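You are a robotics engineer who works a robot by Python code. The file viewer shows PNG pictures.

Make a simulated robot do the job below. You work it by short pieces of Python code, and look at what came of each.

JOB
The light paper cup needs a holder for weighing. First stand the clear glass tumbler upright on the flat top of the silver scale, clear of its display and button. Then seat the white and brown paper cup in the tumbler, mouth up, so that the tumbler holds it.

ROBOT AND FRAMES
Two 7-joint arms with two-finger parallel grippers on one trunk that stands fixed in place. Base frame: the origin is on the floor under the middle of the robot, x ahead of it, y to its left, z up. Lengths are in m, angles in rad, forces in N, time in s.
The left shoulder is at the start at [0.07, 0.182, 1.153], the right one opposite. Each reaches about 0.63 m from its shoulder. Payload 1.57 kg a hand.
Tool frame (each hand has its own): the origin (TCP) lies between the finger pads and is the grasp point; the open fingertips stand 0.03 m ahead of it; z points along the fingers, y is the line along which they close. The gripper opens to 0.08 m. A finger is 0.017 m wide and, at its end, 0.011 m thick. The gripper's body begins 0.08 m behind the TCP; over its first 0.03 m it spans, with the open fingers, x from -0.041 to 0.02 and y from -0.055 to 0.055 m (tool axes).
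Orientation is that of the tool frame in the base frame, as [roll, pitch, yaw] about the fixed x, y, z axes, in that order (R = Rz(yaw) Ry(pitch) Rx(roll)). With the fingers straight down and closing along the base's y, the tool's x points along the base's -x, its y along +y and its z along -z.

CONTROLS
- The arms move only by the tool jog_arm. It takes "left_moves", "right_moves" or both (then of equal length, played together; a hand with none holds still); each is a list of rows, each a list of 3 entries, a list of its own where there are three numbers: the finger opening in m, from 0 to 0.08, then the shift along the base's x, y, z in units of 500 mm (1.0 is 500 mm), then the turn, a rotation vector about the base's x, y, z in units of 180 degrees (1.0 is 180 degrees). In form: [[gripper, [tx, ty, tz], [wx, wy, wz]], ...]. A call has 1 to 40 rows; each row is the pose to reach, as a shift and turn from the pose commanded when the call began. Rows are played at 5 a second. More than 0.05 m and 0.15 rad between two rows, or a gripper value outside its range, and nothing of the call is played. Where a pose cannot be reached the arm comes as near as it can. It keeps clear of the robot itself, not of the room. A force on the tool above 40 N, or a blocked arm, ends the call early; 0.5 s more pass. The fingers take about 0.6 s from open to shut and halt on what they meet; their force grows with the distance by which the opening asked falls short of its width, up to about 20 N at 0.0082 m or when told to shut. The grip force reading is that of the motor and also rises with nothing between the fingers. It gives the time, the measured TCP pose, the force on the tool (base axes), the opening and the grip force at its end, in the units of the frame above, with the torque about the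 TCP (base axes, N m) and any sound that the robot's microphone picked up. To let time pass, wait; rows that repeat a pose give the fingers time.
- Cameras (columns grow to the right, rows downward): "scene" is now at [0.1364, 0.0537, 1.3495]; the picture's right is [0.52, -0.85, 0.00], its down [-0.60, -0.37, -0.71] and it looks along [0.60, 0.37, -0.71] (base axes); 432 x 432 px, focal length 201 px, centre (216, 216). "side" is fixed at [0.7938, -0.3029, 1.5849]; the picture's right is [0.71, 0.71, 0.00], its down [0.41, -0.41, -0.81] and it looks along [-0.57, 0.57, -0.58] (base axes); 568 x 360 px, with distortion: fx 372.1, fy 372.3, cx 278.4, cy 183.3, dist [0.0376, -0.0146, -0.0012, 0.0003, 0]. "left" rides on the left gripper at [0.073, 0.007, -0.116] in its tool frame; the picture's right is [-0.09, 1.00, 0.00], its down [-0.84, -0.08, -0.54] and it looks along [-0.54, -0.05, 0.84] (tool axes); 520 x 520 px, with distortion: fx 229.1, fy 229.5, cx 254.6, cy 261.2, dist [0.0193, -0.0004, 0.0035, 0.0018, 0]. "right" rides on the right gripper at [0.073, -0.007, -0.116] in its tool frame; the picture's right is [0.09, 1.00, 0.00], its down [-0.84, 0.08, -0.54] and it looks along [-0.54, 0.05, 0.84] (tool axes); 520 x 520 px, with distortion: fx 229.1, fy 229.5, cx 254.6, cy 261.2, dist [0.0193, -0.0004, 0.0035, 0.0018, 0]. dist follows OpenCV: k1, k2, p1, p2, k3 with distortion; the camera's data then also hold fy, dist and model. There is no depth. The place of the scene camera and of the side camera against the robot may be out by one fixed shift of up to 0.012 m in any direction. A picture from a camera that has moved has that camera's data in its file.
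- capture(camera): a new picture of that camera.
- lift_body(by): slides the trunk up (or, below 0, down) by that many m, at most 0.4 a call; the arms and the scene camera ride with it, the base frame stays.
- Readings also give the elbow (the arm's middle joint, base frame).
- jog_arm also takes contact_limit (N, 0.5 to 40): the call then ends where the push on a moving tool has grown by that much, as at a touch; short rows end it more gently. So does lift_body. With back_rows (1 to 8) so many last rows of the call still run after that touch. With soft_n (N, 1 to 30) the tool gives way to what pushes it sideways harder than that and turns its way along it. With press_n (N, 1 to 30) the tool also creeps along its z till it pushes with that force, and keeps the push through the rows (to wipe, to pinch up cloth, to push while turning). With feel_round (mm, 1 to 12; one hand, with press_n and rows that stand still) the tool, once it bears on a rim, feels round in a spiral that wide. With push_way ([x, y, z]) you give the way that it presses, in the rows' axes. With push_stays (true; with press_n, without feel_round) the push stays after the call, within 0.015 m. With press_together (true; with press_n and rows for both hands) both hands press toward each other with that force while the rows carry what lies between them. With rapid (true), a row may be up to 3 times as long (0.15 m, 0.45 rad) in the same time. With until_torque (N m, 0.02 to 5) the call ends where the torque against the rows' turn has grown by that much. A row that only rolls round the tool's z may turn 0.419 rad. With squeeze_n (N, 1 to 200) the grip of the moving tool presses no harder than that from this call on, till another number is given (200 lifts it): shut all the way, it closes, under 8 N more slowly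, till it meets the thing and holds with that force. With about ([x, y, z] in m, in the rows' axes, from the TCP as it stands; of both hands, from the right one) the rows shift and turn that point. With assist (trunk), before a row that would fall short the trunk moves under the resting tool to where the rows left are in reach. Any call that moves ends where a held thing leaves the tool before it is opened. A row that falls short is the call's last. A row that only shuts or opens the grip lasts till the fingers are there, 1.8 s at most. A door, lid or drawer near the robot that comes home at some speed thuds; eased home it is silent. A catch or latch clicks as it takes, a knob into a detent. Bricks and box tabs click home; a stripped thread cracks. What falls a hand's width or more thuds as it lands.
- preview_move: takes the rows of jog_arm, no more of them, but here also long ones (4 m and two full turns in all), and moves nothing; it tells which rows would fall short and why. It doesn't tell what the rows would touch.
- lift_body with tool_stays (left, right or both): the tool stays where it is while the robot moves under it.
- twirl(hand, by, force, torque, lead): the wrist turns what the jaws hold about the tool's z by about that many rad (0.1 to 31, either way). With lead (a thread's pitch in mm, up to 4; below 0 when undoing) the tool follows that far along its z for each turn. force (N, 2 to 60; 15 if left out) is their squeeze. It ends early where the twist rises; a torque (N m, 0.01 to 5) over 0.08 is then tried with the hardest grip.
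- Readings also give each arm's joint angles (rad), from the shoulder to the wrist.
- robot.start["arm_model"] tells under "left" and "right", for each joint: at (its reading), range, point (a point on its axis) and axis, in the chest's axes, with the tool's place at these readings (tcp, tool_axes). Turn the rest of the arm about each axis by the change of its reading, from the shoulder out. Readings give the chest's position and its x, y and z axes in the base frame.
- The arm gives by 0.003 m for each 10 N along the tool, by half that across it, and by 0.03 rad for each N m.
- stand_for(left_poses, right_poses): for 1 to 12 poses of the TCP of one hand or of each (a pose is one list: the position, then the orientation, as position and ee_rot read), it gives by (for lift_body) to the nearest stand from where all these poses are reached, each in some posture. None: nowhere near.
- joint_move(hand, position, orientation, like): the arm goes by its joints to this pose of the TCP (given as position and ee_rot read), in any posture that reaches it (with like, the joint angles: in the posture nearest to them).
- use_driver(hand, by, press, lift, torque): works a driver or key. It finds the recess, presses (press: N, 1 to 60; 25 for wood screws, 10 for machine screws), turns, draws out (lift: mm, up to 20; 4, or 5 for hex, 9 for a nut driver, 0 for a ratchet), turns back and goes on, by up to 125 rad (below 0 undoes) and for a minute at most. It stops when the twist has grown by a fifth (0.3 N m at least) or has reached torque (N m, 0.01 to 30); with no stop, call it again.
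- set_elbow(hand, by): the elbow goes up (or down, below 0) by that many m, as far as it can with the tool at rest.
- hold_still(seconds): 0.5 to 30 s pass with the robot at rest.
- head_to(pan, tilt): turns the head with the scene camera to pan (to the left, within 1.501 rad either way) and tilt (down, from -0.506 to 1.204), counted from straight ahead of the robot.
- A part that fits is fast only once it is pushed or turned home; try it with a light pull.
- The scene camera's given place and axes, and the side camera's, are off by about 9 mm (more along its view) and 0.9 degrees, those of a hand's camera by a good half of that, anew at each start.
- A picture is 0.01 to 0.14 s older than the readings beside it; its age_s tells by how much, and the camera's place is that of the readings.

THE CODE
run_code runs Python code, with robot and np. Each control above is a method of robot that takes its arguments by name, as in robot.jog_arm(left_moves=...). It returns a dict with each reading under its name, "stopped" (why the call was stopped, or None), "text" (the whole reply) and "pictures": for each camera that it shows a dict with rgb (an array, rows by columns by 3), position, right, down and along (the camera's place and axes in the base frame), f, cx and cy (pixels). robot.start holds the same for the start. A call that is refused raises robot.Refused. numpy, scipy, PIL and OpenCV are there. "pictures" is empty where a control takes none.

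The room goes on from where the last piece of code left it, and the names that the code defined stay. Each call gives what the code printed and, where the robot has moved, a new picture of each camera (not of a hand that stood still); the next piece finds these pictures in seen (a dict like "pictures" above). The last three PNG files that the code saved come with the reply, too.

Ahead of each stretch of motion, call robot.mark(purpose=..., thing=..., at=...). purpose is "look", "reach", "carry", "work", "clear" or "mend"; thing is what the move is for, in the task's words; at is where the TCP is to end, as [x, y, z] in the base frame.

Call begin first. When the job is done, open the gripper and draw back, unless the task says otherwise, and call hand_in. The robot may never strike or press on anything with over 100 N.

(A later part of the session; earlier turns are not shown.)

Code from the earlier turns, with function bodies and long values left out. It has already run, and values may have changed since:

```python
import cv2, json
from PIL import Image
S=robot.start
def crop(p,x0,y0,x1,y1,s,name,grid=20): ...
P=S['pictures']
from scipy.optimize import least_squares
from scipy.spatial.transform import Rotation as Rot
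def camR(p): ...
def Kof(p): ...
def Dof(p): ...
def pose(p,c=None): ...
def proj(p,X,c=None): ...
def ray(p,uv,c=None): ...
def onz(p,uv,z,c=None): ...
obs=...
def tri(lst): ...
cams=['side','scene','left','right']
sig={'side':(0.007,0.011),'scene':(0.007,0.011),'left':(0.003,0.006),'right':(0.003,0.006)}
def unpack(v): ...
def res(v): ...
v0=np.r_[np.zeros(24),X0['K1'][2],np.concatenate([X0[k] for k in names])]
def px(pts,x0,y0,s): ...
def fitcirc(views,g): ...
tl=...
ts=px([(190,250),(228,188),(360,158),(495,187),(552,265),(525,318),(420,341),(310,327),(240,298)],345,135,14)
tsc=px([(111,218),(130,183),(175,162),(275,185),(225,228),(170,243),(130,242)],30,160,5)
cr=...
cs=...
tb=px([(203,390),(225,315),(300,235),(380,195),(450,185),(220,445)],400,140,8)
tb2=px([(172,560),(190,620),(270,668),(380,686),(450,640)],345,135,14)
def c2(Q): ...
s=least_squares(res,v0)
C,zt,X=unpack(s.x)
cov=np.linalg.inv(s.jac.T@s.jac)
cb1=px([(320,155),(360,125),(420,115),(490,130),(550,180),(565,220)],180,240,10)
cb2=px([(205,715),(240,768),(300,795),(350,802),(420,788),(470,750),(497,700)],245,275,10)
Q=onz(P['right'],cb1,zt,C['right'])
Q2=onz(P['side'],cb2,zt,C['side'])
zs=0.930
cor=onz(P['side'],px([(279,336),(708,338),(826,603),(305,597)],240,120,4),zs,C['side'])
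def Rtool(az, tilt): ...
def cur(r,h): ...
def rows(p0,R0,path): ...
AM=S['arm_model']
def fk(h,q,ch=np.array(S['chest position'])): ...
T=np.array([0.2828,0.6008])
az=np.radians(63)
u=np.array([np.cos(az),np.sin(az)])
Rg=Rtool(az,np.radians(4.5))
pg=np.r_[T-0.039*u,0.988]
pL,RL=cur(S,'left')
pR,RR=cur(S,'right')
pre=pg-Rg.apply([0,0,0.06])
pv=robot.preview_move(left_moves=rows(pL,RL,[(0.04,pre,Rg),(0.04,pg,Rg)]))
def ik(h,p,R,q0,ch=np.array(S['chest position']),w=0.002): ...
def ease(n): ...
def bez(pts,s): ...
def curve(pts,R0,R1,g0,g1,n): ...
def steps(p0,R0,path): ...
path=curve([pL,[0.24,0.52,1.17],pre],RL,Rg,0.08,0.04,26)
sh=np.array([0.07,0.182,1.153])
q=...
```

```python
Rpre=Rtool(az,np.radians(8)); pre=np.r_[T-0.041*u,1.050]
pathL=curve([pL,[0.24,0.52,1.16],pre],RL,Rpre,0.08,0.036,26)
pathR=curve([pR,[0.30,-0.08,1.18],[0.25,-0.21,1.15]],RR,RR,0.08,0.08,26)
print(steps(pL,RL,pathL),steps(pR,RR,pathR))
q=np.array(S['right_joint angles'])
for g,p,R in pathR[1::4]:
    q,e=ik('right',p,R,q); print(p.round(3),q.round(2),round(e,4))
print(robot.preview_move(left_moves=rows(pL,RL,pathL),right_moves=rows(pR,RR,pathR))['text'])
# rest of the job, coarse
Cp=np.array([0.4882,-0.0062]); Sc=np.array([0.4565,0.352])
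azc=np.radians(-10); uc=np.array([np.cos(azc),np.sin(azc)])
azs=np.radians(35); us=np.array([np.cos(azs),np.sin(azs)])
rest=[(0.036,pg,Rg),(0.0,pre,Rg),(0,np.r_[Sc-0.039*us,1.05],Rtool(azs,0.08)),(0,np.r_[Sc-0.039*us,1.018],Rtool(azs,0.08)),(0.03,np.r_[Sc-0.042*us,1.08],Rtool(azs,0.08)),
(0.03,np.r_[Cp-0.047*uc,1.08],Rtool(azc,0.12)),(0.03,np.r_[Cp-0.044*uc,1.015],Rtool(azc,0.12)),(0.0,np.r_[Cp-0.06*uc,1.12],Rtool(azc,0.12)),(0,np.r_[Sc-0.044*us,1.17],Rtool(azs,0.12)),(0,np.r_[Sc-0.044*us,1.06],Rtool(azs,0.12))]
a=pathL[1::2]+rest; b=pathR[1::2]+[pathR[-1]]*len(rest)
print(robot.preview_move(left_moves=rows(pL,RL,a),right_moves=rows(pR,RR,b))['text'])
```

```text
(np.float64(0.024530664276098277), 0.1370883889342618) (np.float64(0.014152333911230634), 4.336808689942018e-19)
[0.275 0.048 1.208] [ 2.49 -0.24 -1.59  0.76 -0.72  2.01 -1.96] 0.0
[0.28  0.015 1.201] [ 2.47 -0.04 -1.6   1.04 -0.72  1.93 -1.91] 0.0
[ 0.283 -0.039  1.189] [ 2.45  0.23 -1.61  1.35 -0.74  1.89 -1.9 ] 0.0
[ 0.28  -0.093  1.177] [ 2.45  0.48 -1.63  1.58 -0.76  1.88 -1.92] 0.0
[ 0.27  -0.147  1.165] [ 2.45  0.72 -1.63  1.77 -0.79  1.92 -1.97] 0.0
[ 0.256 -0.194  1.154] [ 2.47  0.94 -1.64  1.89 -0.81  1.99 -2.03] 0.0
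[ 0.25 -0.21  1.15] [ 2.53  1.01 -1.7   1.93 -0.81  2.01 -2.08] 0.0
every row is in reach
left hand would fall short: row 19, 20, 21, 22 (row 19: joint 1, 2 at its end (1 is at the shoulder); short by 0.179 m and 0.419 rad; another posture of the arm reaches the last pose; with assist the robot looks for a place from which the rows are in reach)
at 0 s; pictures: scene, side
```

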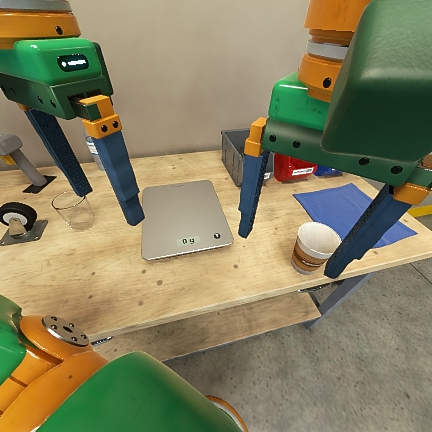

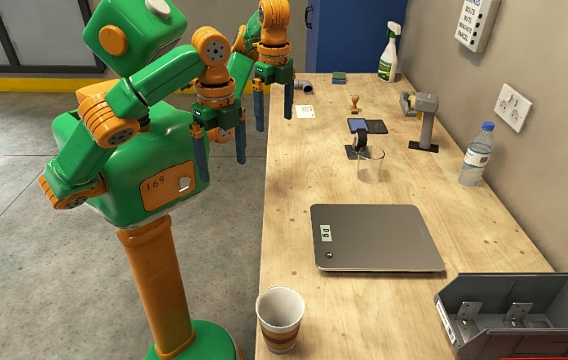

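```python
q0=np.array(S['left_joint angles'])
print(robot.stand_for(left_poses=[list(p)+list(R.as_euler('xyz')) for g,p,R in rest[2:]])['text'])
for tgt,Rt in ((pre,Rpre),(np.r_[T-0.06*u,1.09],Rtool(az,np.radians(10)))):
  print('target',tgt)
  for q3 in (-2.4,-2.0,-1.6,-1.2,-0.8,-0.4,0,0.4):
    rg=np.array(AM['left']['range'])
    def r(q):
        a,B,_=fk('left',q); return np.r_[a-tgt,0.2*(B*Rt.inv()).as_rotvec(),0.1*(q[2]-q3)]
    s=least_squares(r,[2.0,1.1,q3,0.6,-1.5,1.6,-1.5],bounds=(rg[:,0],rg[:,1])); q=s.x
    tr=[fk('left',q0+(q-q0)*t) for t in np.linspace(0,1,21)]
    ps=np.array([a[0] for a in tr]); d=(tgt-pL)/np.linalg.norm(tgt-pL)
    dev=np.linalg.norm(np.cross(ps-pL,d),axis=1).max()
    tilt=max(np.degrees(np.arccos(-a[1].as_matrix()[2,2])) for a in tr)
    print(q.round(2),'err',np.linalg.norm(s.fun).round(4),'elbow',tr[-1][2][3].round(3),'dev',dev.round(3),'minz',ps[:,2].min().round(3),'len',np.linalg.norm(np.diff(ps,axis=0),axis=1).sum().round(3),'tilt',round(tilt),'mid',ps[10].round(3))
```

```text
by: 0.1
target [0.26418639 0.56426873 1.05      ]
[ 2.53  1.29 -2.4   0.62 -1.57  1.69 -1.25] err 0.0 elbow [0.126 0.387 1.206] dev 0.082 minz 1.003 len 0.476 tilt 36 mid [0.24  0.455 1.082]
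[ 2.33  1.32 -2.    0.62 -1.78  1.76 -1.26] err 0.0 elbow [0.129 0.388 1.197] dev 0.055 minz 1.018 len 0.45 tilt 32 mid [0.231 0.472 1.102]
[ 2.11  1.34 -1.6   0.62 -1.96  1.82 -1.27] err 0.0 elbow [0.132 0.389 1.19 ] dev 0.061 minz 1.031 len 0.43 tilt 29 mid [0.227 0.483 1.123]
[ 1.88  1.33 -1.2   0.62 -2.15  1.87 -1.3 ] err 0.0 elbow [0.136 0.388 1.183] dev 0.07 minz 1.041 len 0.418 tilt 28 mid [0.226 0.492 1.144]
[ 1.68  1.29 -0.8   0.62 -2.36  1.92 -1.35] err 0.0 elbow [0.143 0.387 1.177] dev 0.083 minz 1.048 len 0.419 tilt 28 mid [0.228 0.5   1.163]
[ 1.53  1.23 -0.4   0.62 -2.65  1.97 -1.42] err 0.0 elbow [0.152 0.384 1.171] dev 0.099 minz 1.05 len 0.44 tilt 31 mid [0.229 0.512 1.182]
[ 1.36  1.18 -0.04  0.69 -2.86  2.01 -1.48] err 0.0077 elbow [0.157 0.383 1.158] dev 0.112 minz 1.046 len 0.465 tilt 33 mid [0.232 0.516 1.199]
[-0.49  1.91  0.4   0.62 -1.35  1.62 -1.26] err 0.0 elbow [0.126 0.384 1.216] dev 0.096 minz 1.05 len 0.429 tilt 15 mid [0.327 0.377 1.177]
target [0.25556057 0.54733961 1.09      ]
[ 2.83  1.34 -2.4   0.86 -1.77  1.88 -1.13] err 0.0 elbow [0.105 0.391 1.209] dev 0.081 minz 1.038 len 0.45 tilt 32 mid [0.224 0.448 1.092]
[ 2.58  1.38 -2.    0.86 -1.92  1.94 -1.15] err 0.0 elbow [0.11  0.392 1.2  ] dev 0.058 minz 1.05 len 0.423 tilt 28 mid [0.213 0.463 1.111]
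[ 2.29  1.39 -1.6   0.86 -2.05  2.   -1.17] err 0.0 elbow [0.115 0.392 1.193] dev 0.053 minz 1.063 len 0.401 tilt 26 mid [0.209 0.472 1.131]
[ 2.02  1.37 -1.22  0.8  -2.19  2.01 -1.23] err 0.0074 elbow [0.125 0.391 1.188] dev 0.058 minz 1.071 len 0.392 tilt 25 mid [0.213 0.481 1.149]
[ 1.61  1.48 -0.82  1.02 -2.14  2.01 -1.14] err 0.0162 elbow [0.106 0.397 1.17 ] dev 0.055 minz 1.079 len 0.37 tilt 22 mid [0.217 0.466 1.171]
[ 1.16  1.54 -0.41  1.14 -2.06  2.01 -1.08] err 0.0193 elbow [0.092 0.399 1.166] dev 0.05 minz 1.079 len 0.357 tilt 20 mid [0.231 0.446 1.186]
[-0.06  2.    0.    0.86 -1.27  1.64 -1.14] err 0.0 elbow [0.098 0.38  1.243] dev 0.068 minz 1.09 len 0.367 tilt 13 mid [0.297 0.379 1.186]
[-0.14  1.86  0.4   0.86 -1.59  1.79 -1.12] err 0.0 elbow [0.1   0.388 1.221] dev 0.074 minz 1.09 len 0.373 tilt 14 mid [0.299 0.385 1.196]
at 0 s; pictures: scene, side
```

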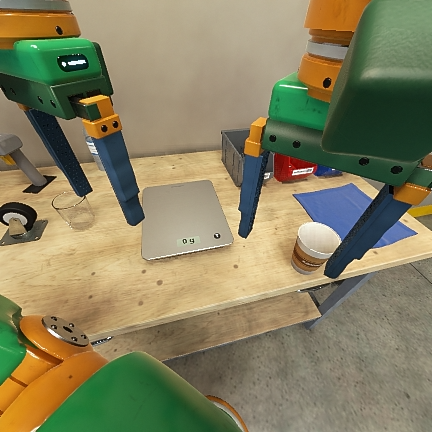

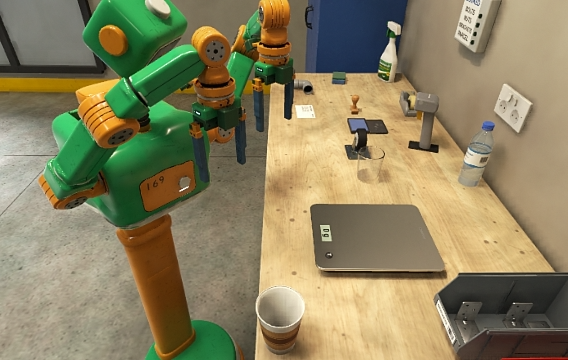

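```python
robot.mark(purpose='reach',thing='clear glass tumbler',at=pg.tolist())
r=robot.lift_body(by=0.08,tool_stays='both'); print(r['text'])
ch=np.array(r['chest position']); q0=np.array(r['left_joint angles']); pL,RL=cur(r,'left')
tips=np.array([[sx*0.009,sy*0.052,0.03] for sx in(-1,1) for sy in(-1,1)])
for tgt,Rt in ((np.r_[T-0.05*u,1.10],Rtool(az,np.radians(6))),(np.r_[T-0.075*u,1.11],Rtool(az,np.radians(6)))):
  print('target',tgt)
  for q3 in (-2.4,-2.0,-1.6,-1.2,-0.8):
    rg=np.array(AM['left']['range'])
    def rr(q):
        a,B,_=fk('left',q,ch); return np.r_[a-tgt,0.2*(B*Rt.inv()).as_rotvec(),0.1*(q[2]-q3)]
    s=least_squares(rr,[2.0,1.1,q3,0.6,-1.5,1.6,-1.5],bounds=(rg[:,0],rg[:,1])); q=s.x
    tr=[fk('left',q0+(q-q0)*t,ch) for t in np.linspace(0,1,21)]
    ps=np.array([a[0] for a in tr]); d=(tgt-pL)/np.linalg.norm(tgt-pL)
    dev=np.linalg.norm(np.cross(ps-pL,d),axis=1).max()
    tilt=max(np.degrees(np.arccos(-a[1].as_matrix()[2,2])) for a in tr)
    print(q.round(2),'err',np.linalg.norm(s.fun).round(4),'dev',dev.round(3),'mintip',min((a[0]+a[1].apply(tips))[:,2].min() for a in tr).round(3),'len',np.linalg.norm(np.diff(ps,axis=0),axis=1).sum().round(3),np.linalg.norm(tgt-pL).round(3),'tilt',round(tilt),'mid',ps[10].round(3),ps[15].round(3))
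```

```text
time_s: 1.8
left_position: [0.2157, 0.2492, 1.2198]
left_ee_rot: [-3.14, -0.002, 3.14]
left_contact_force: [0.7, -0.4, -0.7]
left_wrist_torque: [0.01, -0.02, -0.03]
left_width: 0.0801
left_grasp_force: 0.0
left_joint angles: [0.311, 2.243, 0.346, 2.079, -0.653, 1.756, -2.529]
left_elbow: [0.0484, 0.3498, 1.3784]
right_position: [0.2726, 0.0524, 1.2059]
right_ee_rot: [3.141, -0.002, 3.14]
right_contact_force: [0.6, 0.3, 0.3]
right_wrist_torque: [-0.02, 0.0, 0.02]
right_width: 0.08
right_grasp_force: 0.0
right_joint angles: [2.342, -0.068, -1.616, 1.333, -0.798, 1.655, -1.723]
right_elbow: [0.2242, -0.1455, 1.3854]
trunk travel left (down, up): [-0.87, 0.07]
chest position: [0.0018, 0.0017, 1.233]
chest axes: [[1.0, 0.0, -0.0014], [0.0, 1.0, -0.0017], [0.0014, 0.0017, 1.0]]
head pan, tilt: [0.546, 0.784]
target [0.26010048 0.55624967 1.1       ]
[ 2.57  1.41 -2.4   0.79 -1.63  1.69 -1.16] err 0.0 dev 0.063 mintip 1.045 len 0.397 0.333 tilt 29 mid [0.276 0.422 1.148] [0.294 0.47  1.085]
[ 2.29  1.44 -2.    0.79 -1.75  1.74 -1.17] err 0.0 dev 0.05 mintip 1.055 len 0.382 0.333 tilt 26 mid [0.271 0.437 1.166] [0.284 0.49  1.101]
[ 1.99  1.45 -1.6   0.79 -1.85  1.78 -1.18] err 0.0 dev 0.06 mintip 1.062 len 0.375 0.333 tilt 25 mid [0.272 0.446 1.184] [0.278 0.504 1.118]
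[ 1.68  1.44 -1.2   0.79 -1.96  1.82 -1.19] err 0.0 dev 0.071 mintip 1.065 len 0.377 0.333 tilt 24 mid [0.275 0.451 1.201] [0.275 0.515 1.135]
[ 1.4   1.41 -0.8   0.79 -2.08  1.87 -1.22] err 0.0 dev 0.086 mintip 1.065 len 0.391 0.333 tilt 24 mid [0.281 0.455 1.217] [0.276 0.524 1.152]
target [0.24875071 0.53397451 1.11      ]
[ 2.88  1.58 -2.4   1.09 -1.87  1.9  -1.03] err 0.0 dev 0.04 mintip 1.064 len 0.353 0.307 tilt 24 mid [0.245 0.431 1.16 ] [0.266 0.472 1.106]
[ 2.47  1.58 -2.    1.09 -1.86  1.89 -1.03] err 0.0 dev 0.044 mintip 1.07 len 0.341 0.307 tilt 22 mid [0.246 0.434 1.175] [0.259 0.481 1.118]
[ 2.07  1.58 -1.6   1.09 -1.86  1.89 -1.03] err 0.0 dev 0.05 mintip 1.075 len 0.335 0.307 tilt 20 mid [0.25  0.433 1.188] [0.255 0.488 1.132]
[ 1.66  1.58 -1.2   1.09 -1.86  1.89 -1.03] err 0.0 dev 0.057 mintip 1.075 len 0.337 0.307 tilt 19 mid [0.257 0.43  1.201] [0.257 0.492 1.147]
[ 1.26  1.58 -0.8   1.09 -1.85  1.89 -1.03] err 0.0 dev 0.065 mintip 1.075 len 0.345 0.307 tilt 18 mid [0.267 0.423 1.211] [0.263 0.491 1.16 ]
at 2 s; pictures: scene, side
```

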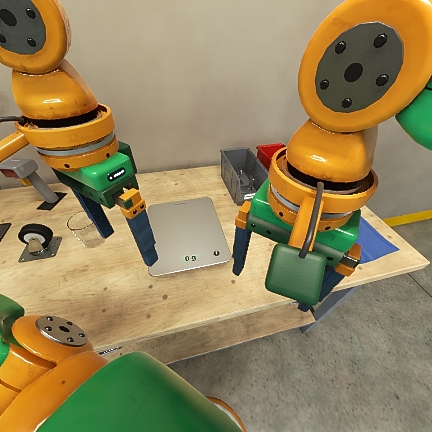

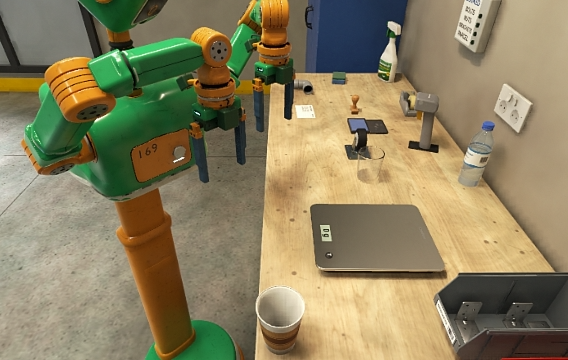

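```python
P1=dict(seen)
Rt=Rtool(az,np.radians(5)); tgt=np.r_[T-0.047*u,1.085]
robot.mark(purpose='reach',thing='clear glass tumbler',at=pg.tolist())
r=robot.joint_move(hand='left',position=tgt.tolist(),orientation=Rt.as_euler('xyz').tolist(),like=[1.99,1.43,-1.6,0.75,-1.85,1.72,-1.2]); print(r['text'])
```

```text
time_s: 5.4
left_position: [0.2615, 0.559, 1.0853]
left_ee_rot: [-3.056, 0.002, -0.473]
left_contact_force: [-0.7, -0.3, 0.3]
left_wrist_torque: [0.01, 0.0, -0.01]
left_width: 0.0801
left_grasp_force: 0.2
left_joint angles: [1.833, 1.45, -1.475, 0.78, -1.843, 1.759, -1.182]
left_elbow: [0.1145, 0.3957, 1.2504]
right_position: [0.2744, 0.0534, 1.2074]
right_ee_rot: [3.141, -0.002, 3.141]
right_contact_force: [-0.1, 0.5, 0.2]
right_wrist_torque: [0.02, 0.01, 0.01]
right_width: 0.08
right_grasp_force: 0.0
right_joint angles: [2.34, -0.063, -1.609, 1.333, -0.803, 1.662, -1.723]
right_elbow: [0.2265, -0.1438, 1.3815]
trunk travel left (down, up): [-0.87, 0.07]
chest position: [0.003, 0.0017, 1.2329]
chest axes: [[1.0, 0.0, -0.0017], [0.0, 1.0, -0.0028], [0.0017, 0.0028, 1.0]]
head pan, tilt: [0.546, 0.785]
at 5 s; pictures: scene, left, side
```

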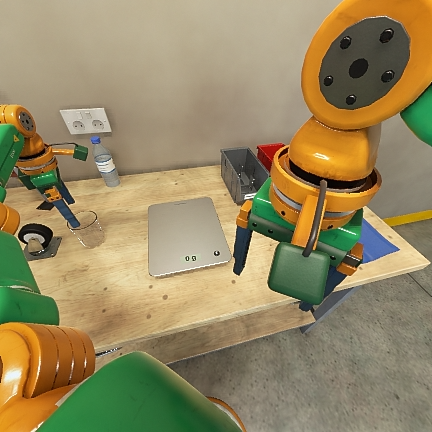

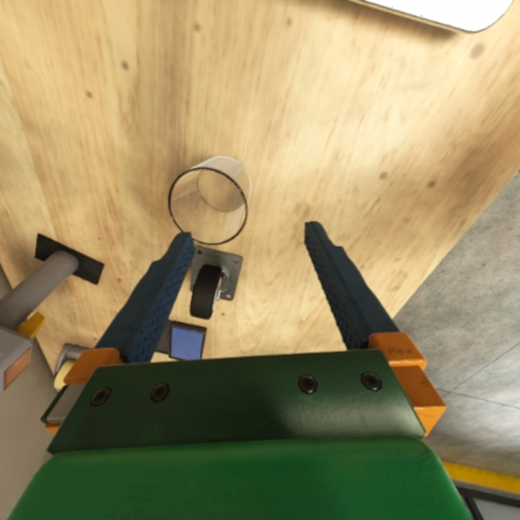

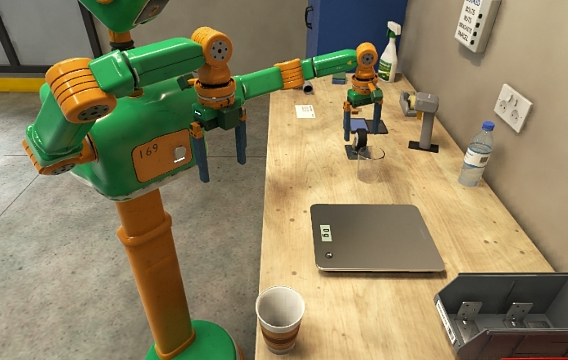

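```python
P2=dict(seen)
for k in X: print(k,proj(P2['left'],X[k],C['left']).round(1))
def circ(c,z,rad,n=48):
    a=np.linspace(0,2*np.pi,n,endpoint=False); return np.c_[c[0]+rad*np.cos(a),c[1]+rad*np.sin(a),np.full(n,z)]
def over(p,c,pts,x0,y0,x1,y1,s,name,grid=10):
    im=crop(p,x0,y0,x1,y1,s,name,grid)
    for a,b in proj(p,pts,c): cv2.circle(im,(int(round((a-x0+.5)*s)),int(round((b-y0+.5)*s))),1,(255,0,0),-1)
    Image.fromarray(im).save(name)
over(P2['left'],C['left'],np.r_[circ(T,0.9905,0.039),circ(T,0.9,0.033)],155,145,265,255,9,'a.png')
crop(P2['left'],60,0,520,260,2,'b.png')
over(P2['side'],C['side'],np.r_[circ(T,0.9905,0.039,24),circ(T,0.9,0.033,24),cur(r,'left')[0]+cur(r,'left')[1].apply([[sx*0.0085,sy,0.03] for sx in(-1,1) for sy in(-.051,-.04,.04,.051)])],335,110,400,190,12,'c.png')
```

```text
K1 [[566.2   6.8]]
K2 [[486.2  53.2]]
K3 [[558.7  82.9]]
K4 [[1144.6 -790.6]]
K5 [[1082.8 -998. ]]
K6 [[389.8 177.5]]
K7 [[-1.12899111e+10  2.38240594e+10]]
K8 [[206.6  29.6]]
B [[ 983.5 -901.3]]
D0 [[ 627.5 -273.7]]
at 5 s; pictures: a.png, b.png, c.png
```

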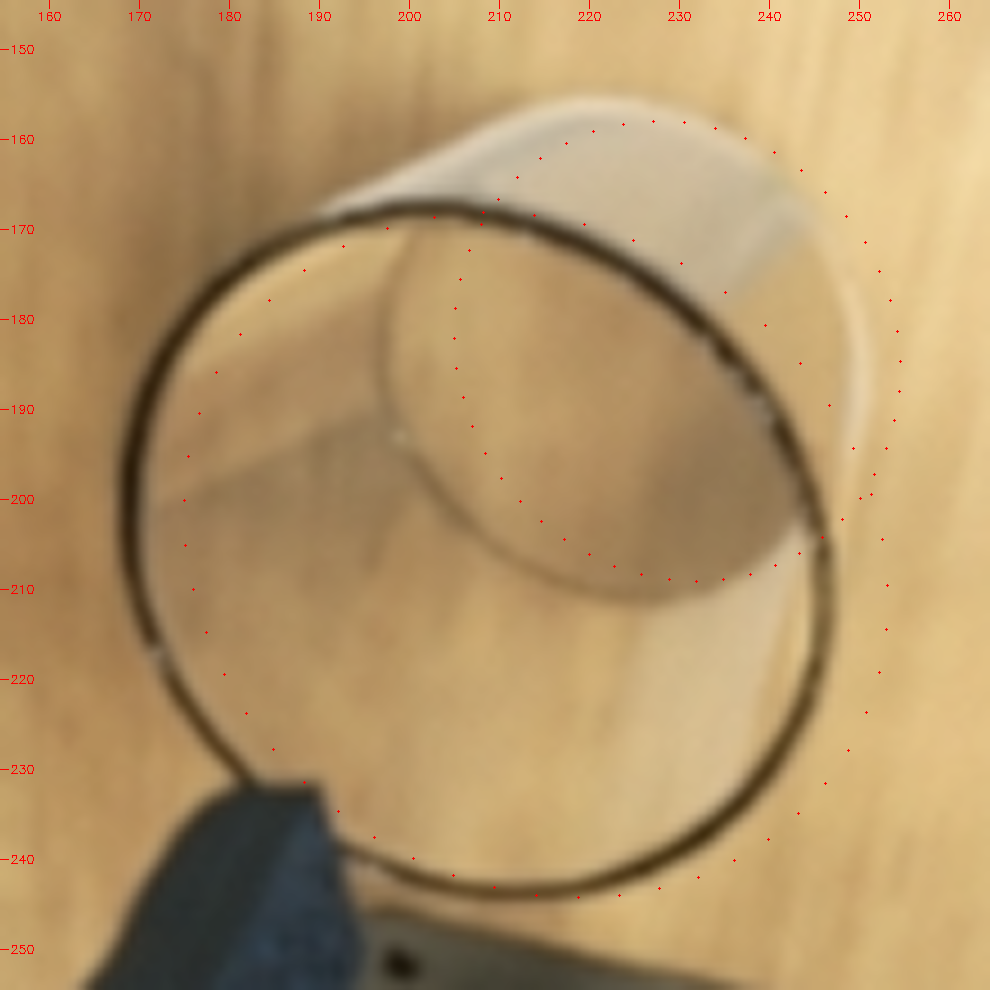

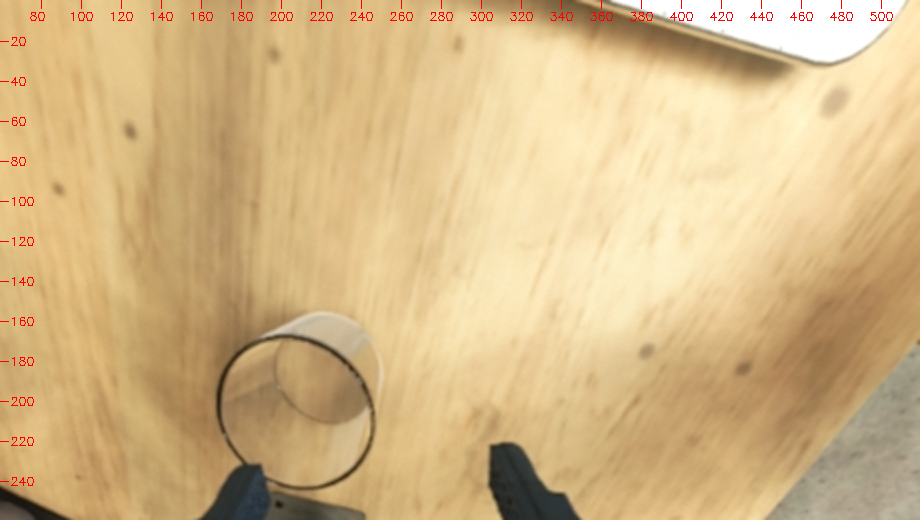

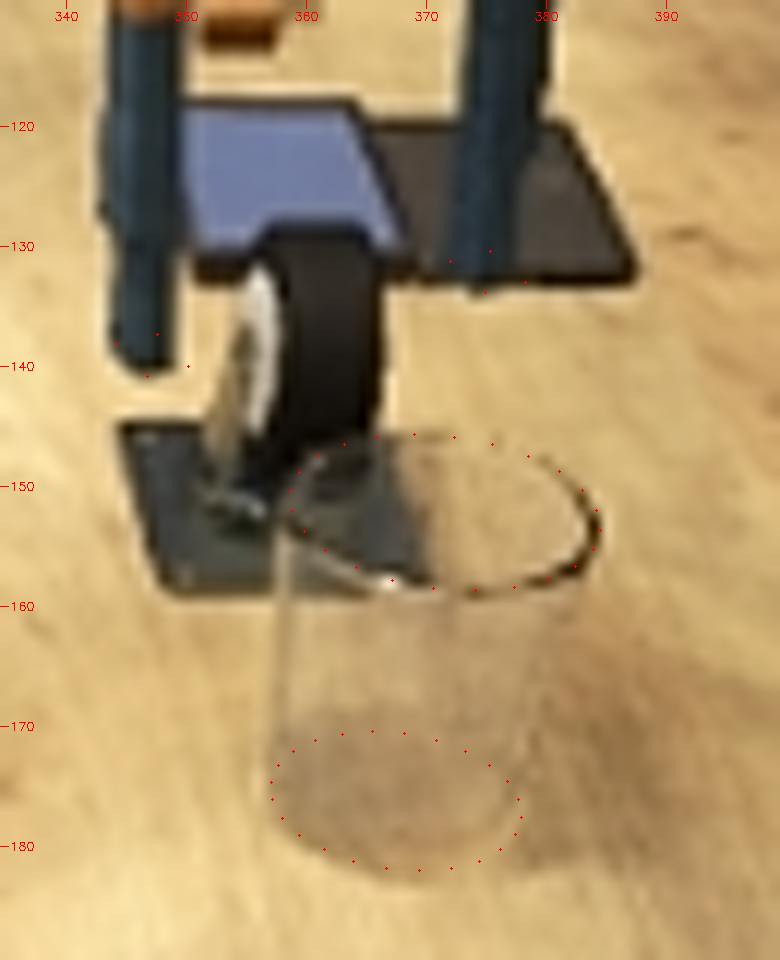

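```python
V={'side':(P['side'],'side'),'scene':(P['scene'],'scene'),'left':(P['left'],'left'),'right':(P['right'],'right'),'l2':(P2['left'],'left')}
obs['K2']['l2']=(477,50);obs['K6']['l2']=(383,175);obs['K8']['l2']=(196.5,27)
r2=r; p2,R2=cur(r2,'left')
ft=p2+R2.apply([[0.0085,-0.04,0.03],[0.0085,0.04,0.03]]); ftuv=np.array([(190,232),(304.3,221.3)])
print(proj(P2['left'],ft),proj(P2['left'],ft,C['left']))
tl2=px([(131,500),(150,390),(215,285),(320,222),(430,207),(560,230),(680,305),(780,435),(823,590),(800,725),(720,828),(620,878),(510,893),(400,872),(235,765),(165,665)],155,145,9)
rimT=[('left',tl),('side',ts),('scene',tsc),('l2',tl2)]; rimC=[('right',cr),('side',cs)]
def circres(vw,uv,cc,C):
    p,c=V[vw]; Q=onz(p,uv,cc[2],C[c]); d=Q[:,:2]-cc[:2]; a=np.arctan2(d[:,1],d[:,0])
    f=lambda a:proj(p,np.c_[cc[0]+cc[3]*np.cos(a),cc[1]+cc[3]*np.sin(a),np.full(len(a),cc[2])],C[c])
    A=f(a);B=f(a+0.01)-A; B/=np.linalg.norm(B,axis=1)[:,None]
    return (uv-A)[:,0]*B[:,1]-(uv-A)[:,1]*B[:,0]
def res2(v):
    C,zt,X=unpack(v); r=[]
    for k,o in obs.items():
        for vw,uv in o.items(): p,c=V[vw]; r+=list((proj(p,X[k],C[c])[0]-uv)/0.4)
        if k[0]=='K': r.append((X[k][2]-zt)/0.0002)
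    for c in cams: r+=list(C[c][:3]/sig[c][0]/[1,1,1.6])+list(C[c][3:]/sig[c][1])
    for vw,uv in rimT: r+=list(circres(vw,uv,v[-8:-4],C)/0.6)
    for vw,uv in rimC: r+=list(circres(vw,uv,v[-4:],C)/0.8)
    r+=list((proj(P2['left'],ft,C['left'])-ftuv).ravel()/1.5)
    return np.array(r)
v1=np.r_[v0,0.283,0.6,0.99,0.039,0.488,-0.006,1.012,0.045]
s=least_squares(res2,v1); C,zt,X=unpack(s.x); v1=s.x
cov=np.linalg.inv(s.jac.T@s.jac)
print('cost',s.cost,'zt',zt,np.sqrt(cov[24,24]),'T',s.x[-8:-4].round(4),'C',s.x[-4:].round(4),X['D0'])
for c in cams: print(c,C[c].round(4))
print(s.fun[-4:])
tb3=px([(540,103),(610,93),(700,110),(780,165),(840,250),(872,350)],155,145,9)
print(c2(np.r_[onz(P2['left'],tb3,zt,C['left']),onz(P['left'],tb,zt,C['left'])]))
for z in (0,0.003): print(np.hypot(*(onz(P2['left'],tb3,zt+z,C['left'])[:,:2]-s.x[-8:-6]).T).round(4))
ti=px([(412,235),(382,340),(410,450),(480,540),(560,588),(650,603),(740,580),(795,525)],155,145,9)
for z in (0,0.005,0.01,0.015,0.02): print(z,c2(onz(P2['left'],ti,zt+z,C['left'])))
```

```text
[[196.84545351 232.15338798]
 [312.70899243 222.40188921]] [[196.16896825 232.23651778]
 [307.86449365 223.1004782 ]]
cost 23.257396650584948 zt 0.8971926894686306 0.0019289972249461882 T [0.2842 0.6036 0.9905 0.0387] C [ 0.4925 -0.0047  1.0089  0.0455] [0.37153733 0.2843816  0.92794849]
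side [-0.0051 -0.0033 -0.0026 -0.001   0.0012  0.0066]
scene [ 0.0016  0.0037 -0.0058  0.0022 -0.0135  0.0092]
left [ 0.004   0.0002 -0.0046  0.0035 -0.0064  0.0013]
right [0.     0.0023 0.0111 0.0052 0.0105 0.0027]
[ 0.84438242 -0.21391106 -0.35364331  0.76847693]
[0.2851 0.6048 0.0341]
[0.0352 0.0349 0.0348 0.0343 0.034  0.0351]
[0.0354 0.0353 0.0354 0.035  0.0346 0.0354]
0 [0.2824 0.6087 0.0345]
0.005 [0.283  0.607  0.0339]
0.01 [0.2836 0.6054 0.0333]
0.015 [0.2842 0.6037 0.0328]
0.02 [0.2849 0.602  0.0322]
at 5 s; pictures: none, as the robot has not moved
```

```python
T=v1[-8:-6].copy(); tiltT=np.radians(3.3)
Rg=Rtool(az,tiltT); pg=np.r_[T-0.0382*u,0.983]
pL,RL=cur(r,'left')
path=curve([pL,pg-Rg.apply([0,0,0.05]),pg],RL,Rg,0.08,0.024,9)
print(steps(pL,RL,path))
pv=robot.preview_move(left_moves=rows(pL,RL,path+rest[1:5]))['text']; print(pv)
if pv.startswith('every'):
    robot.mark(purpose='reach',thing='clear glass tumbler',at=pg.tolist())
    r=robot.jog_arm(left_moves=rows(pL,RL,path)); print(r['text']); print(pg)
    if r['stopped'] is None and np.linalg.norm(cur(r,'left')[0]-pg)<0.003 and np.linalg.norm(r['left_contact_force'])<2.5:
        Pg=r['pictures']
        r=robot.jog_arm(left_moves=[[0,[0,0,0],[0,0,0]]],squeeze_n=18); print(r['text'])
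```

```text
(np.float64(0.015397321659078754), 0.004166677607960291)
every row is in reach
time_s: 8.1
left_position: [0.2668, 0.5697, 0.9817]
left_ee_rot: [-3.08, 0.002, -0.471]
left_contact_force: [0.3, -0.2, 1.2]
left_wrist_torque: [0.0, 0.0, 0.02]
left_width: 0.0259
left_grasp_force: 0.0
left_joint angles: [1.358, 1.306, -1.553, 0.445, -1.442, 1.379, -1.339]
left_elbow: [0.1471, 0.3864, 1.2177]
right_position: [0.2747, 0.0534, 1.2073]
right_ee_rot: [3.141, -0.002, 3.141]
right_contact_force: [-0.2, 0.0, 0.5]
right_wrist_torque: [0.01, 0.0, -0.01]
right_width: 0.08
right_grasp_force: 0.1
right_joint angles: [2.34, -0.063, -1.609, 1.333, -0.803, 1.662, -1.723]
right_elbow: [0.2265, -0.1438, 1.3815]
left joints allow a turn about the tool's z of: [1.571, -4.538]
trunk travel left (down, up): [-0.87, 0.07]
chest position: [0.0034, 0.0018, 1.2329]
chest axes: [[1.0, 0.0, -0.002], [0.0, 1.0, -0.0028], [0.002, 0.0028, 1.0]]
head pan, tilt: [0.546, 0.785]
[0.26686632 0.56956731 0.983     ]
time_s: 9.2
left_position: [0.2665, 0.5701, 0.9819]
left_ee_rot: [-3.085, 0.001, -0.472]
left_contact_force: [-0.1, 0.1, -0.9]
left_mean force: [-0.18, 0.03, 0.06]
left_wrist_torque: [-0.07, 0.06, 0.01]
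left_width: 0.0046
left_grasp_force: 19.6
left_joint angles: [1.36, 1.292, -1.552, 0.41, -1.44, 1.388, -1.36]
left_elbow: [0.1496, 0.386, 1.2169]
right_position: [0.2754, 0.0521, 1.2079]
right_ee_rot: [3.141, -0.002, 3.141]
right_contact_force: [0.2, -0.4, -0.8]
right_mean force: [-0.07, 0.13, 0.18]
right_wrist_torque: [-0.01, 0.01, 0.01]
right_width: 0.08
right_grasp_force: 0.0
right_joint angles: [2.34, -0.063, -1.609, 1.333, -0.803, 1.662, -1.723]
right_elbow: [0.2265, -0.1438, 1.3815]
left joints allow a turn about the tool's z of: [1.571, -4.538]
trunk travel left (down, up): [-0.871, 0.069]
chest position: [0.0027, 0.0034, 1.2332]
chest axes: [[1.0, 0.0, -0.0023], [0.0, 1.0, -0.003], [0.0023, 0.003, 1.0]]
head pan, tilt: [0.546, 0.785]
at 9 s; pictures: scene, left, side
```

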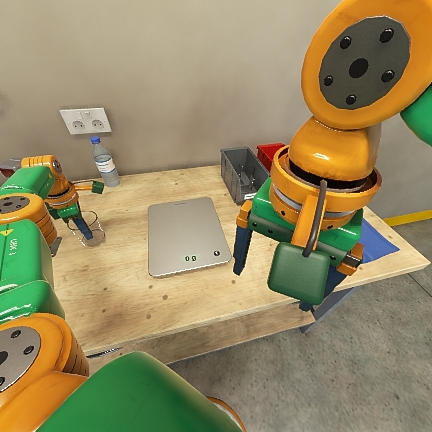

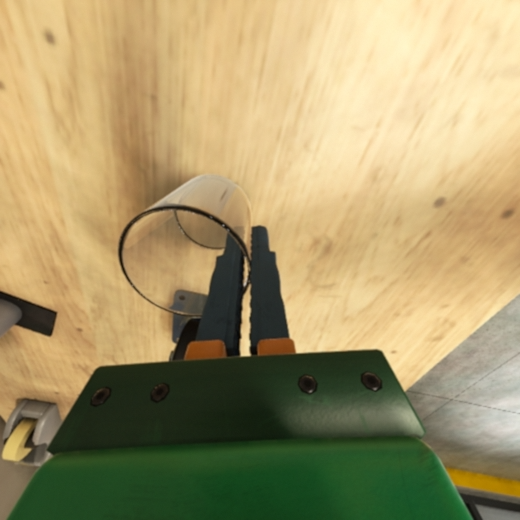

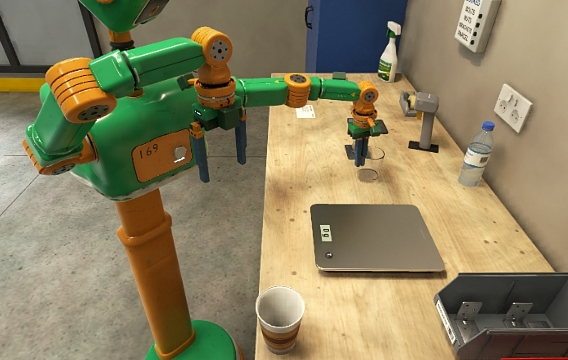

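```python
P3=dict(seen); r3=r
zs=X['D0'][2]
cor=onz(P['side'],px([(279,336),(708,338),(826,603),(305,597)],240,120,4),zs,C['side']); Sc=cor.mean(0)[:2]; print(cor.round(3),Sc,zs-zt)
over(P3['left'],C['left'],np.r_[circ(T,0.9905,0.0387),circ(T,zt,0.035)],110,165,290,325,5,'a.png')
pL,RL=cur(r,'left'); pR,RR=cur(r,'right')
Cp=v1[-4:-2].copy()
azs=np.radians(35); us=np.array([np.cos(azs),np.sin(azs)]); Rs=Rtool(azs,tiltT)
ps_=np.r_[Sc-0.0382*us,pL[2]+zs-zt]
hov=ps_+[0,0,0.014]
path=curve([pL,pL+[0,-0.003,0.09],[0.37,0.46,1.075],hov+[0,0,0.07],hov],RL,Rs,0,0,22)
pathR=curve([pR,[0.29,-0.08,1.2],[0.25,-0.2,1.19]],RR,RR,0.08,0.08,22)
print(steps(pL,RL,path)); print(np.array([p for g,p,R in path]).round(3))
azc=np.radians(-15); uc=np.array([np.cos(azc),np.sin(azc)])
rest=[(0,ps_,Rs),(0.03,np.r_[Sc-0.042*us,1.08],Rs),
(0.03,np.r_[Cp-0.05*uc,1.08],Rtool(azc,0.12)),(0.03,np.r_[Cp-0.044*uc,1.015],Rtool(azc,0.12)),(0.0,np.r_[Cp-0.06*uc,1.12],Rtool(azc,0.12)),(0,np.r_[Sc-0.044*us,1.17],Rtool(azs,0.12)),(0,np.r_[Sc-0.044*us,1.06],Rtool(azs,0.12))]
print(robot.preview_move(left_moves=rows(pL,RL,path+rest),right_moves=rows(pR,RR,pathR+[pathR[-1]]*len(rest)))['text'])
```

```text
[[0.27  0.335 0.928]
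 [0.483 0.55  0.928]
 [0.65  0.376 0.928]
 [0.439 0.166 0.928]] [0.46037405 0.35694916] 0.030755802631844742
(np.float64(0.02603712028561653), 0.029571733654806726)
[[0.267 0.57  0.984]
 [0.267 0.57  0.99 ]
 [0.268 0.568 0.999]
 [0.271 0.564 1.01 ]
 [0.277 0.558 1.023]
 [0.286 0.546 1.035]
 [0.298 0.532 1.046]
 [0.312 0.515 1.055]
 [0.326 0.496 1.062]
 [0.341 0.476 1.067]
 [0.356 0.455 1.071]
 [0.371 0.433 1.073]
 [0.384 0.413 1.073]
 [0.396 0.393 1.072]
 [0.407 0.375 1.069]
 [0.416 0.36  1.064]
 [0.423 0.348 1.056]
 [0.426 0.34  1.047]
 [0.428 0.337 1.039]
 [0.429 0.335 1.033]
 [0.429 0.335 1.028]
 [0.429 0.335 1.027]]
every row is in reach
at 9 s; pictures: scene, side, a.png
```

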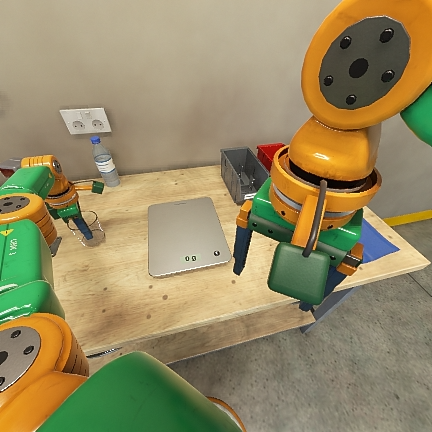

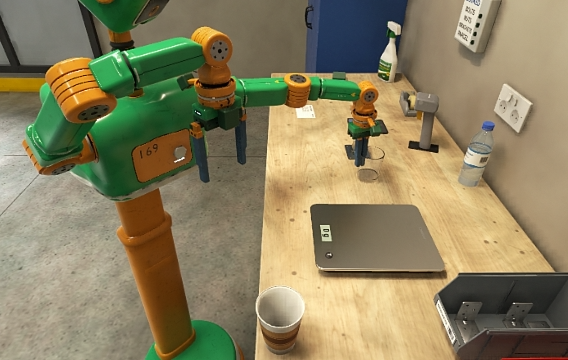

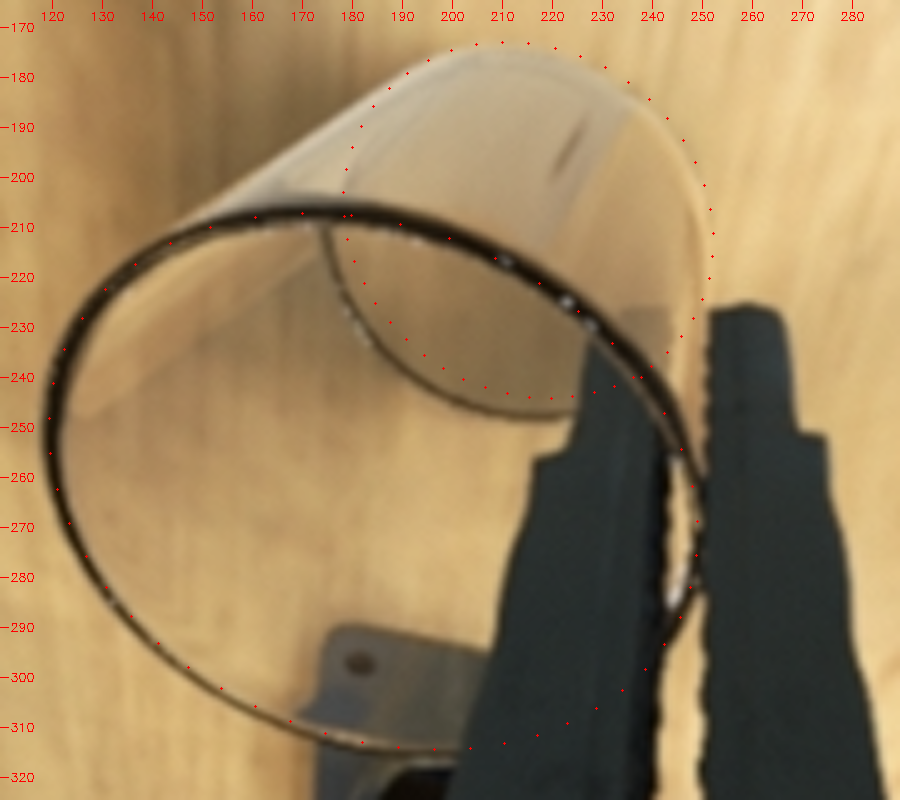

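```python
p3,R3=cur(r3,'left')
rimTool=R3.inv().apply(np.r_[circ(T,0.9905,0.0387),circ(T,zt,0.035)]-p3)
robot.mark(purpose='carry',thing='clear glass tumbler',at=ps_.tolist())
r=robot.jog_arm(left_moves=rows(pL,RL,path),right_moves=rows(pR,RR,pathR)); print(r['text'])
pL,RL=cur(r,'left'); W=pL+RL.apply(rimTool); print(W[48:].mean(0),W[48:,2].min(),W[48:,2].max())
pic=robot.capture(camera='left')['pictures']['left']
over(pic,C['left'],W,110,165,290,325,5,'a.png')
```

```text
time_s: 11.5
left_position: [0.3232, 0.4964, 1.0639]
left_ee_rot: [-3.085, -0.006, -0.646]
left_contact_force: [0.5, 0.1, -0.4]
left_wrist_torque: [0.02, 0.02, 0.0]
left_width: 0.0
left_grasp_force: 9.5
left_joint angles: [1.662, 1.367, -1.477, 1.005, -1.682, 1.682, -1.018]
left_elbow: [0.1351, 0.3923, 1.2415]
right_position: [0.2778, -0.043, 1.2003]
right_ee_rot: [3.141, -0.002, 3.141]
right_contact_force: [0.6, 0.4, -0.5]
right_wrist_torque: [-0.03, -0.02, -0.03]
right_width: 0.08
right_grasp_force: 0.0
right_joint angles: [2.339, 0.37, -1.634, 1.758, -0.827, 1.651, -1.747]
right_elbow: [0.2241, -0.2395, 1.3766]
left joints allow a turn about the tool's z of: [1.92, -4.014]
right joints allow a turn about the tool's z of: [5.411, -1.396]
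trunk travel left (down, up): [-0.871, 0.069]
chest position: [0.0023, 0.0029, 1.2342]
chest axes: [[1.0, 0.0, -0.0021], [0.0, 1.0, -0.0025], [0.0021, 0.0025, 1.0]]
head pan, tilt: [0.546, 0.785]
stopped in row 9 (left hand): the held thing left the tool; the commanded pose is now the measured one
[0.3469151  0.52597511 0.97919854] 0.9789538686086177 0.9794432124607558
at 12 s; pictures: scene, right, left, side, a.png
```

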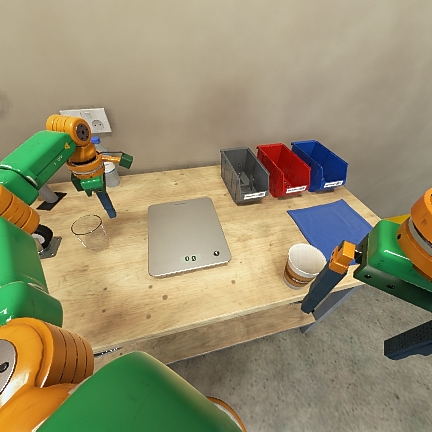

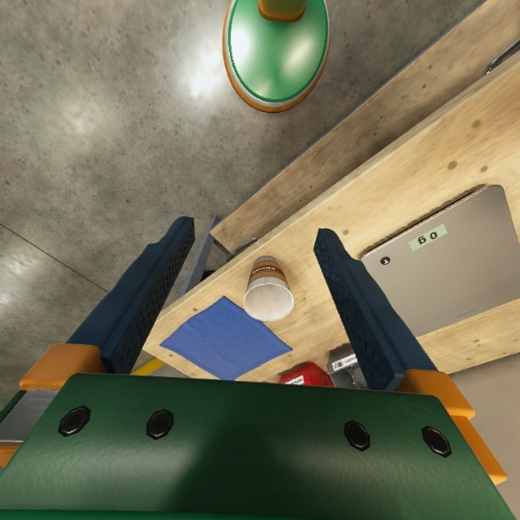

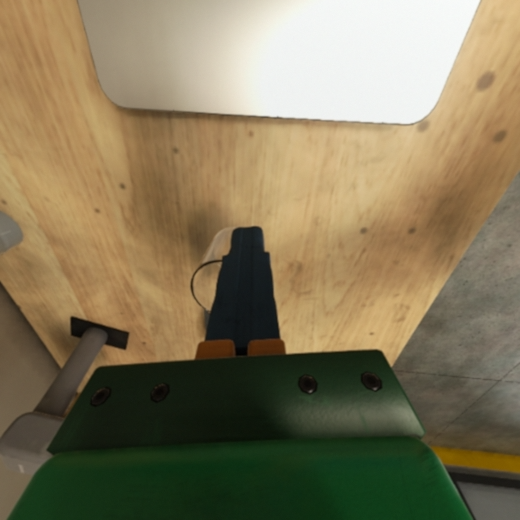

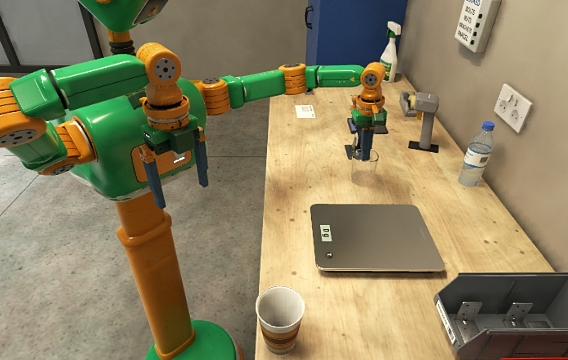

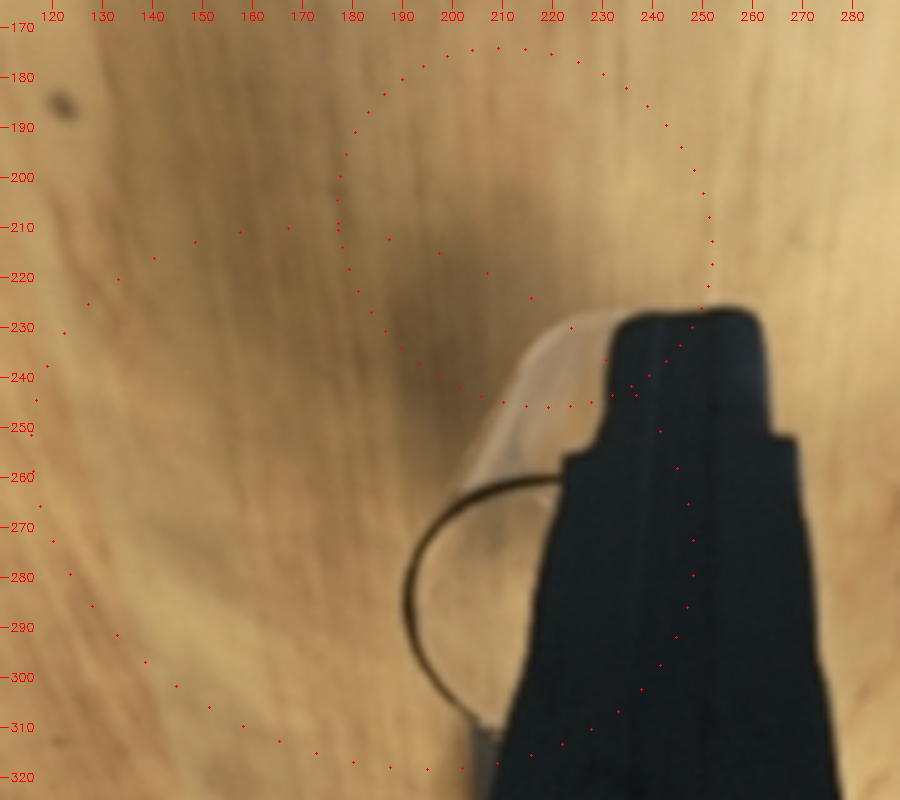

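```python
P4=dict(seen); r4=r; pic4=pic
tl4=px([(555,481),(500,489),(455,508),(422,548),(409,600),(418,655),(440,692),(468,718)],110,165,5)
Q=onz(pic4,tl4,0.9905,C['left'])
s=least_squares(lambda v:np.hypot(Q[:,0]-v[0],Q[:,1]-v[1])-0.0387,T); T2=s.x; print(T2,T2-T,s.fun.round(4),c2(Q))
M=np.r_[circ(T2,0.9905,0.0387,24),circ(T2,zt,0.035,24)]
over(pic4,C['left'],M,170,210,290,330,7,'a.png')
over(P4['side'],C['side'],M,335,125,400,200,12,'b.png')
over(P4['scene'],C['scene'],M,55,200,125,265,12,'c.png')
```

```text
[0.28009949 0.57729021] [-0.00410927 -0.02631354] [ 0.0001  0.0003  0.0008 -0.0002 -0.001  -0.0003  0.0004  0.0008] [0.2786 0.5765 0.04  ]
at 12 s; pictures: a.png, b.png, c.png
```

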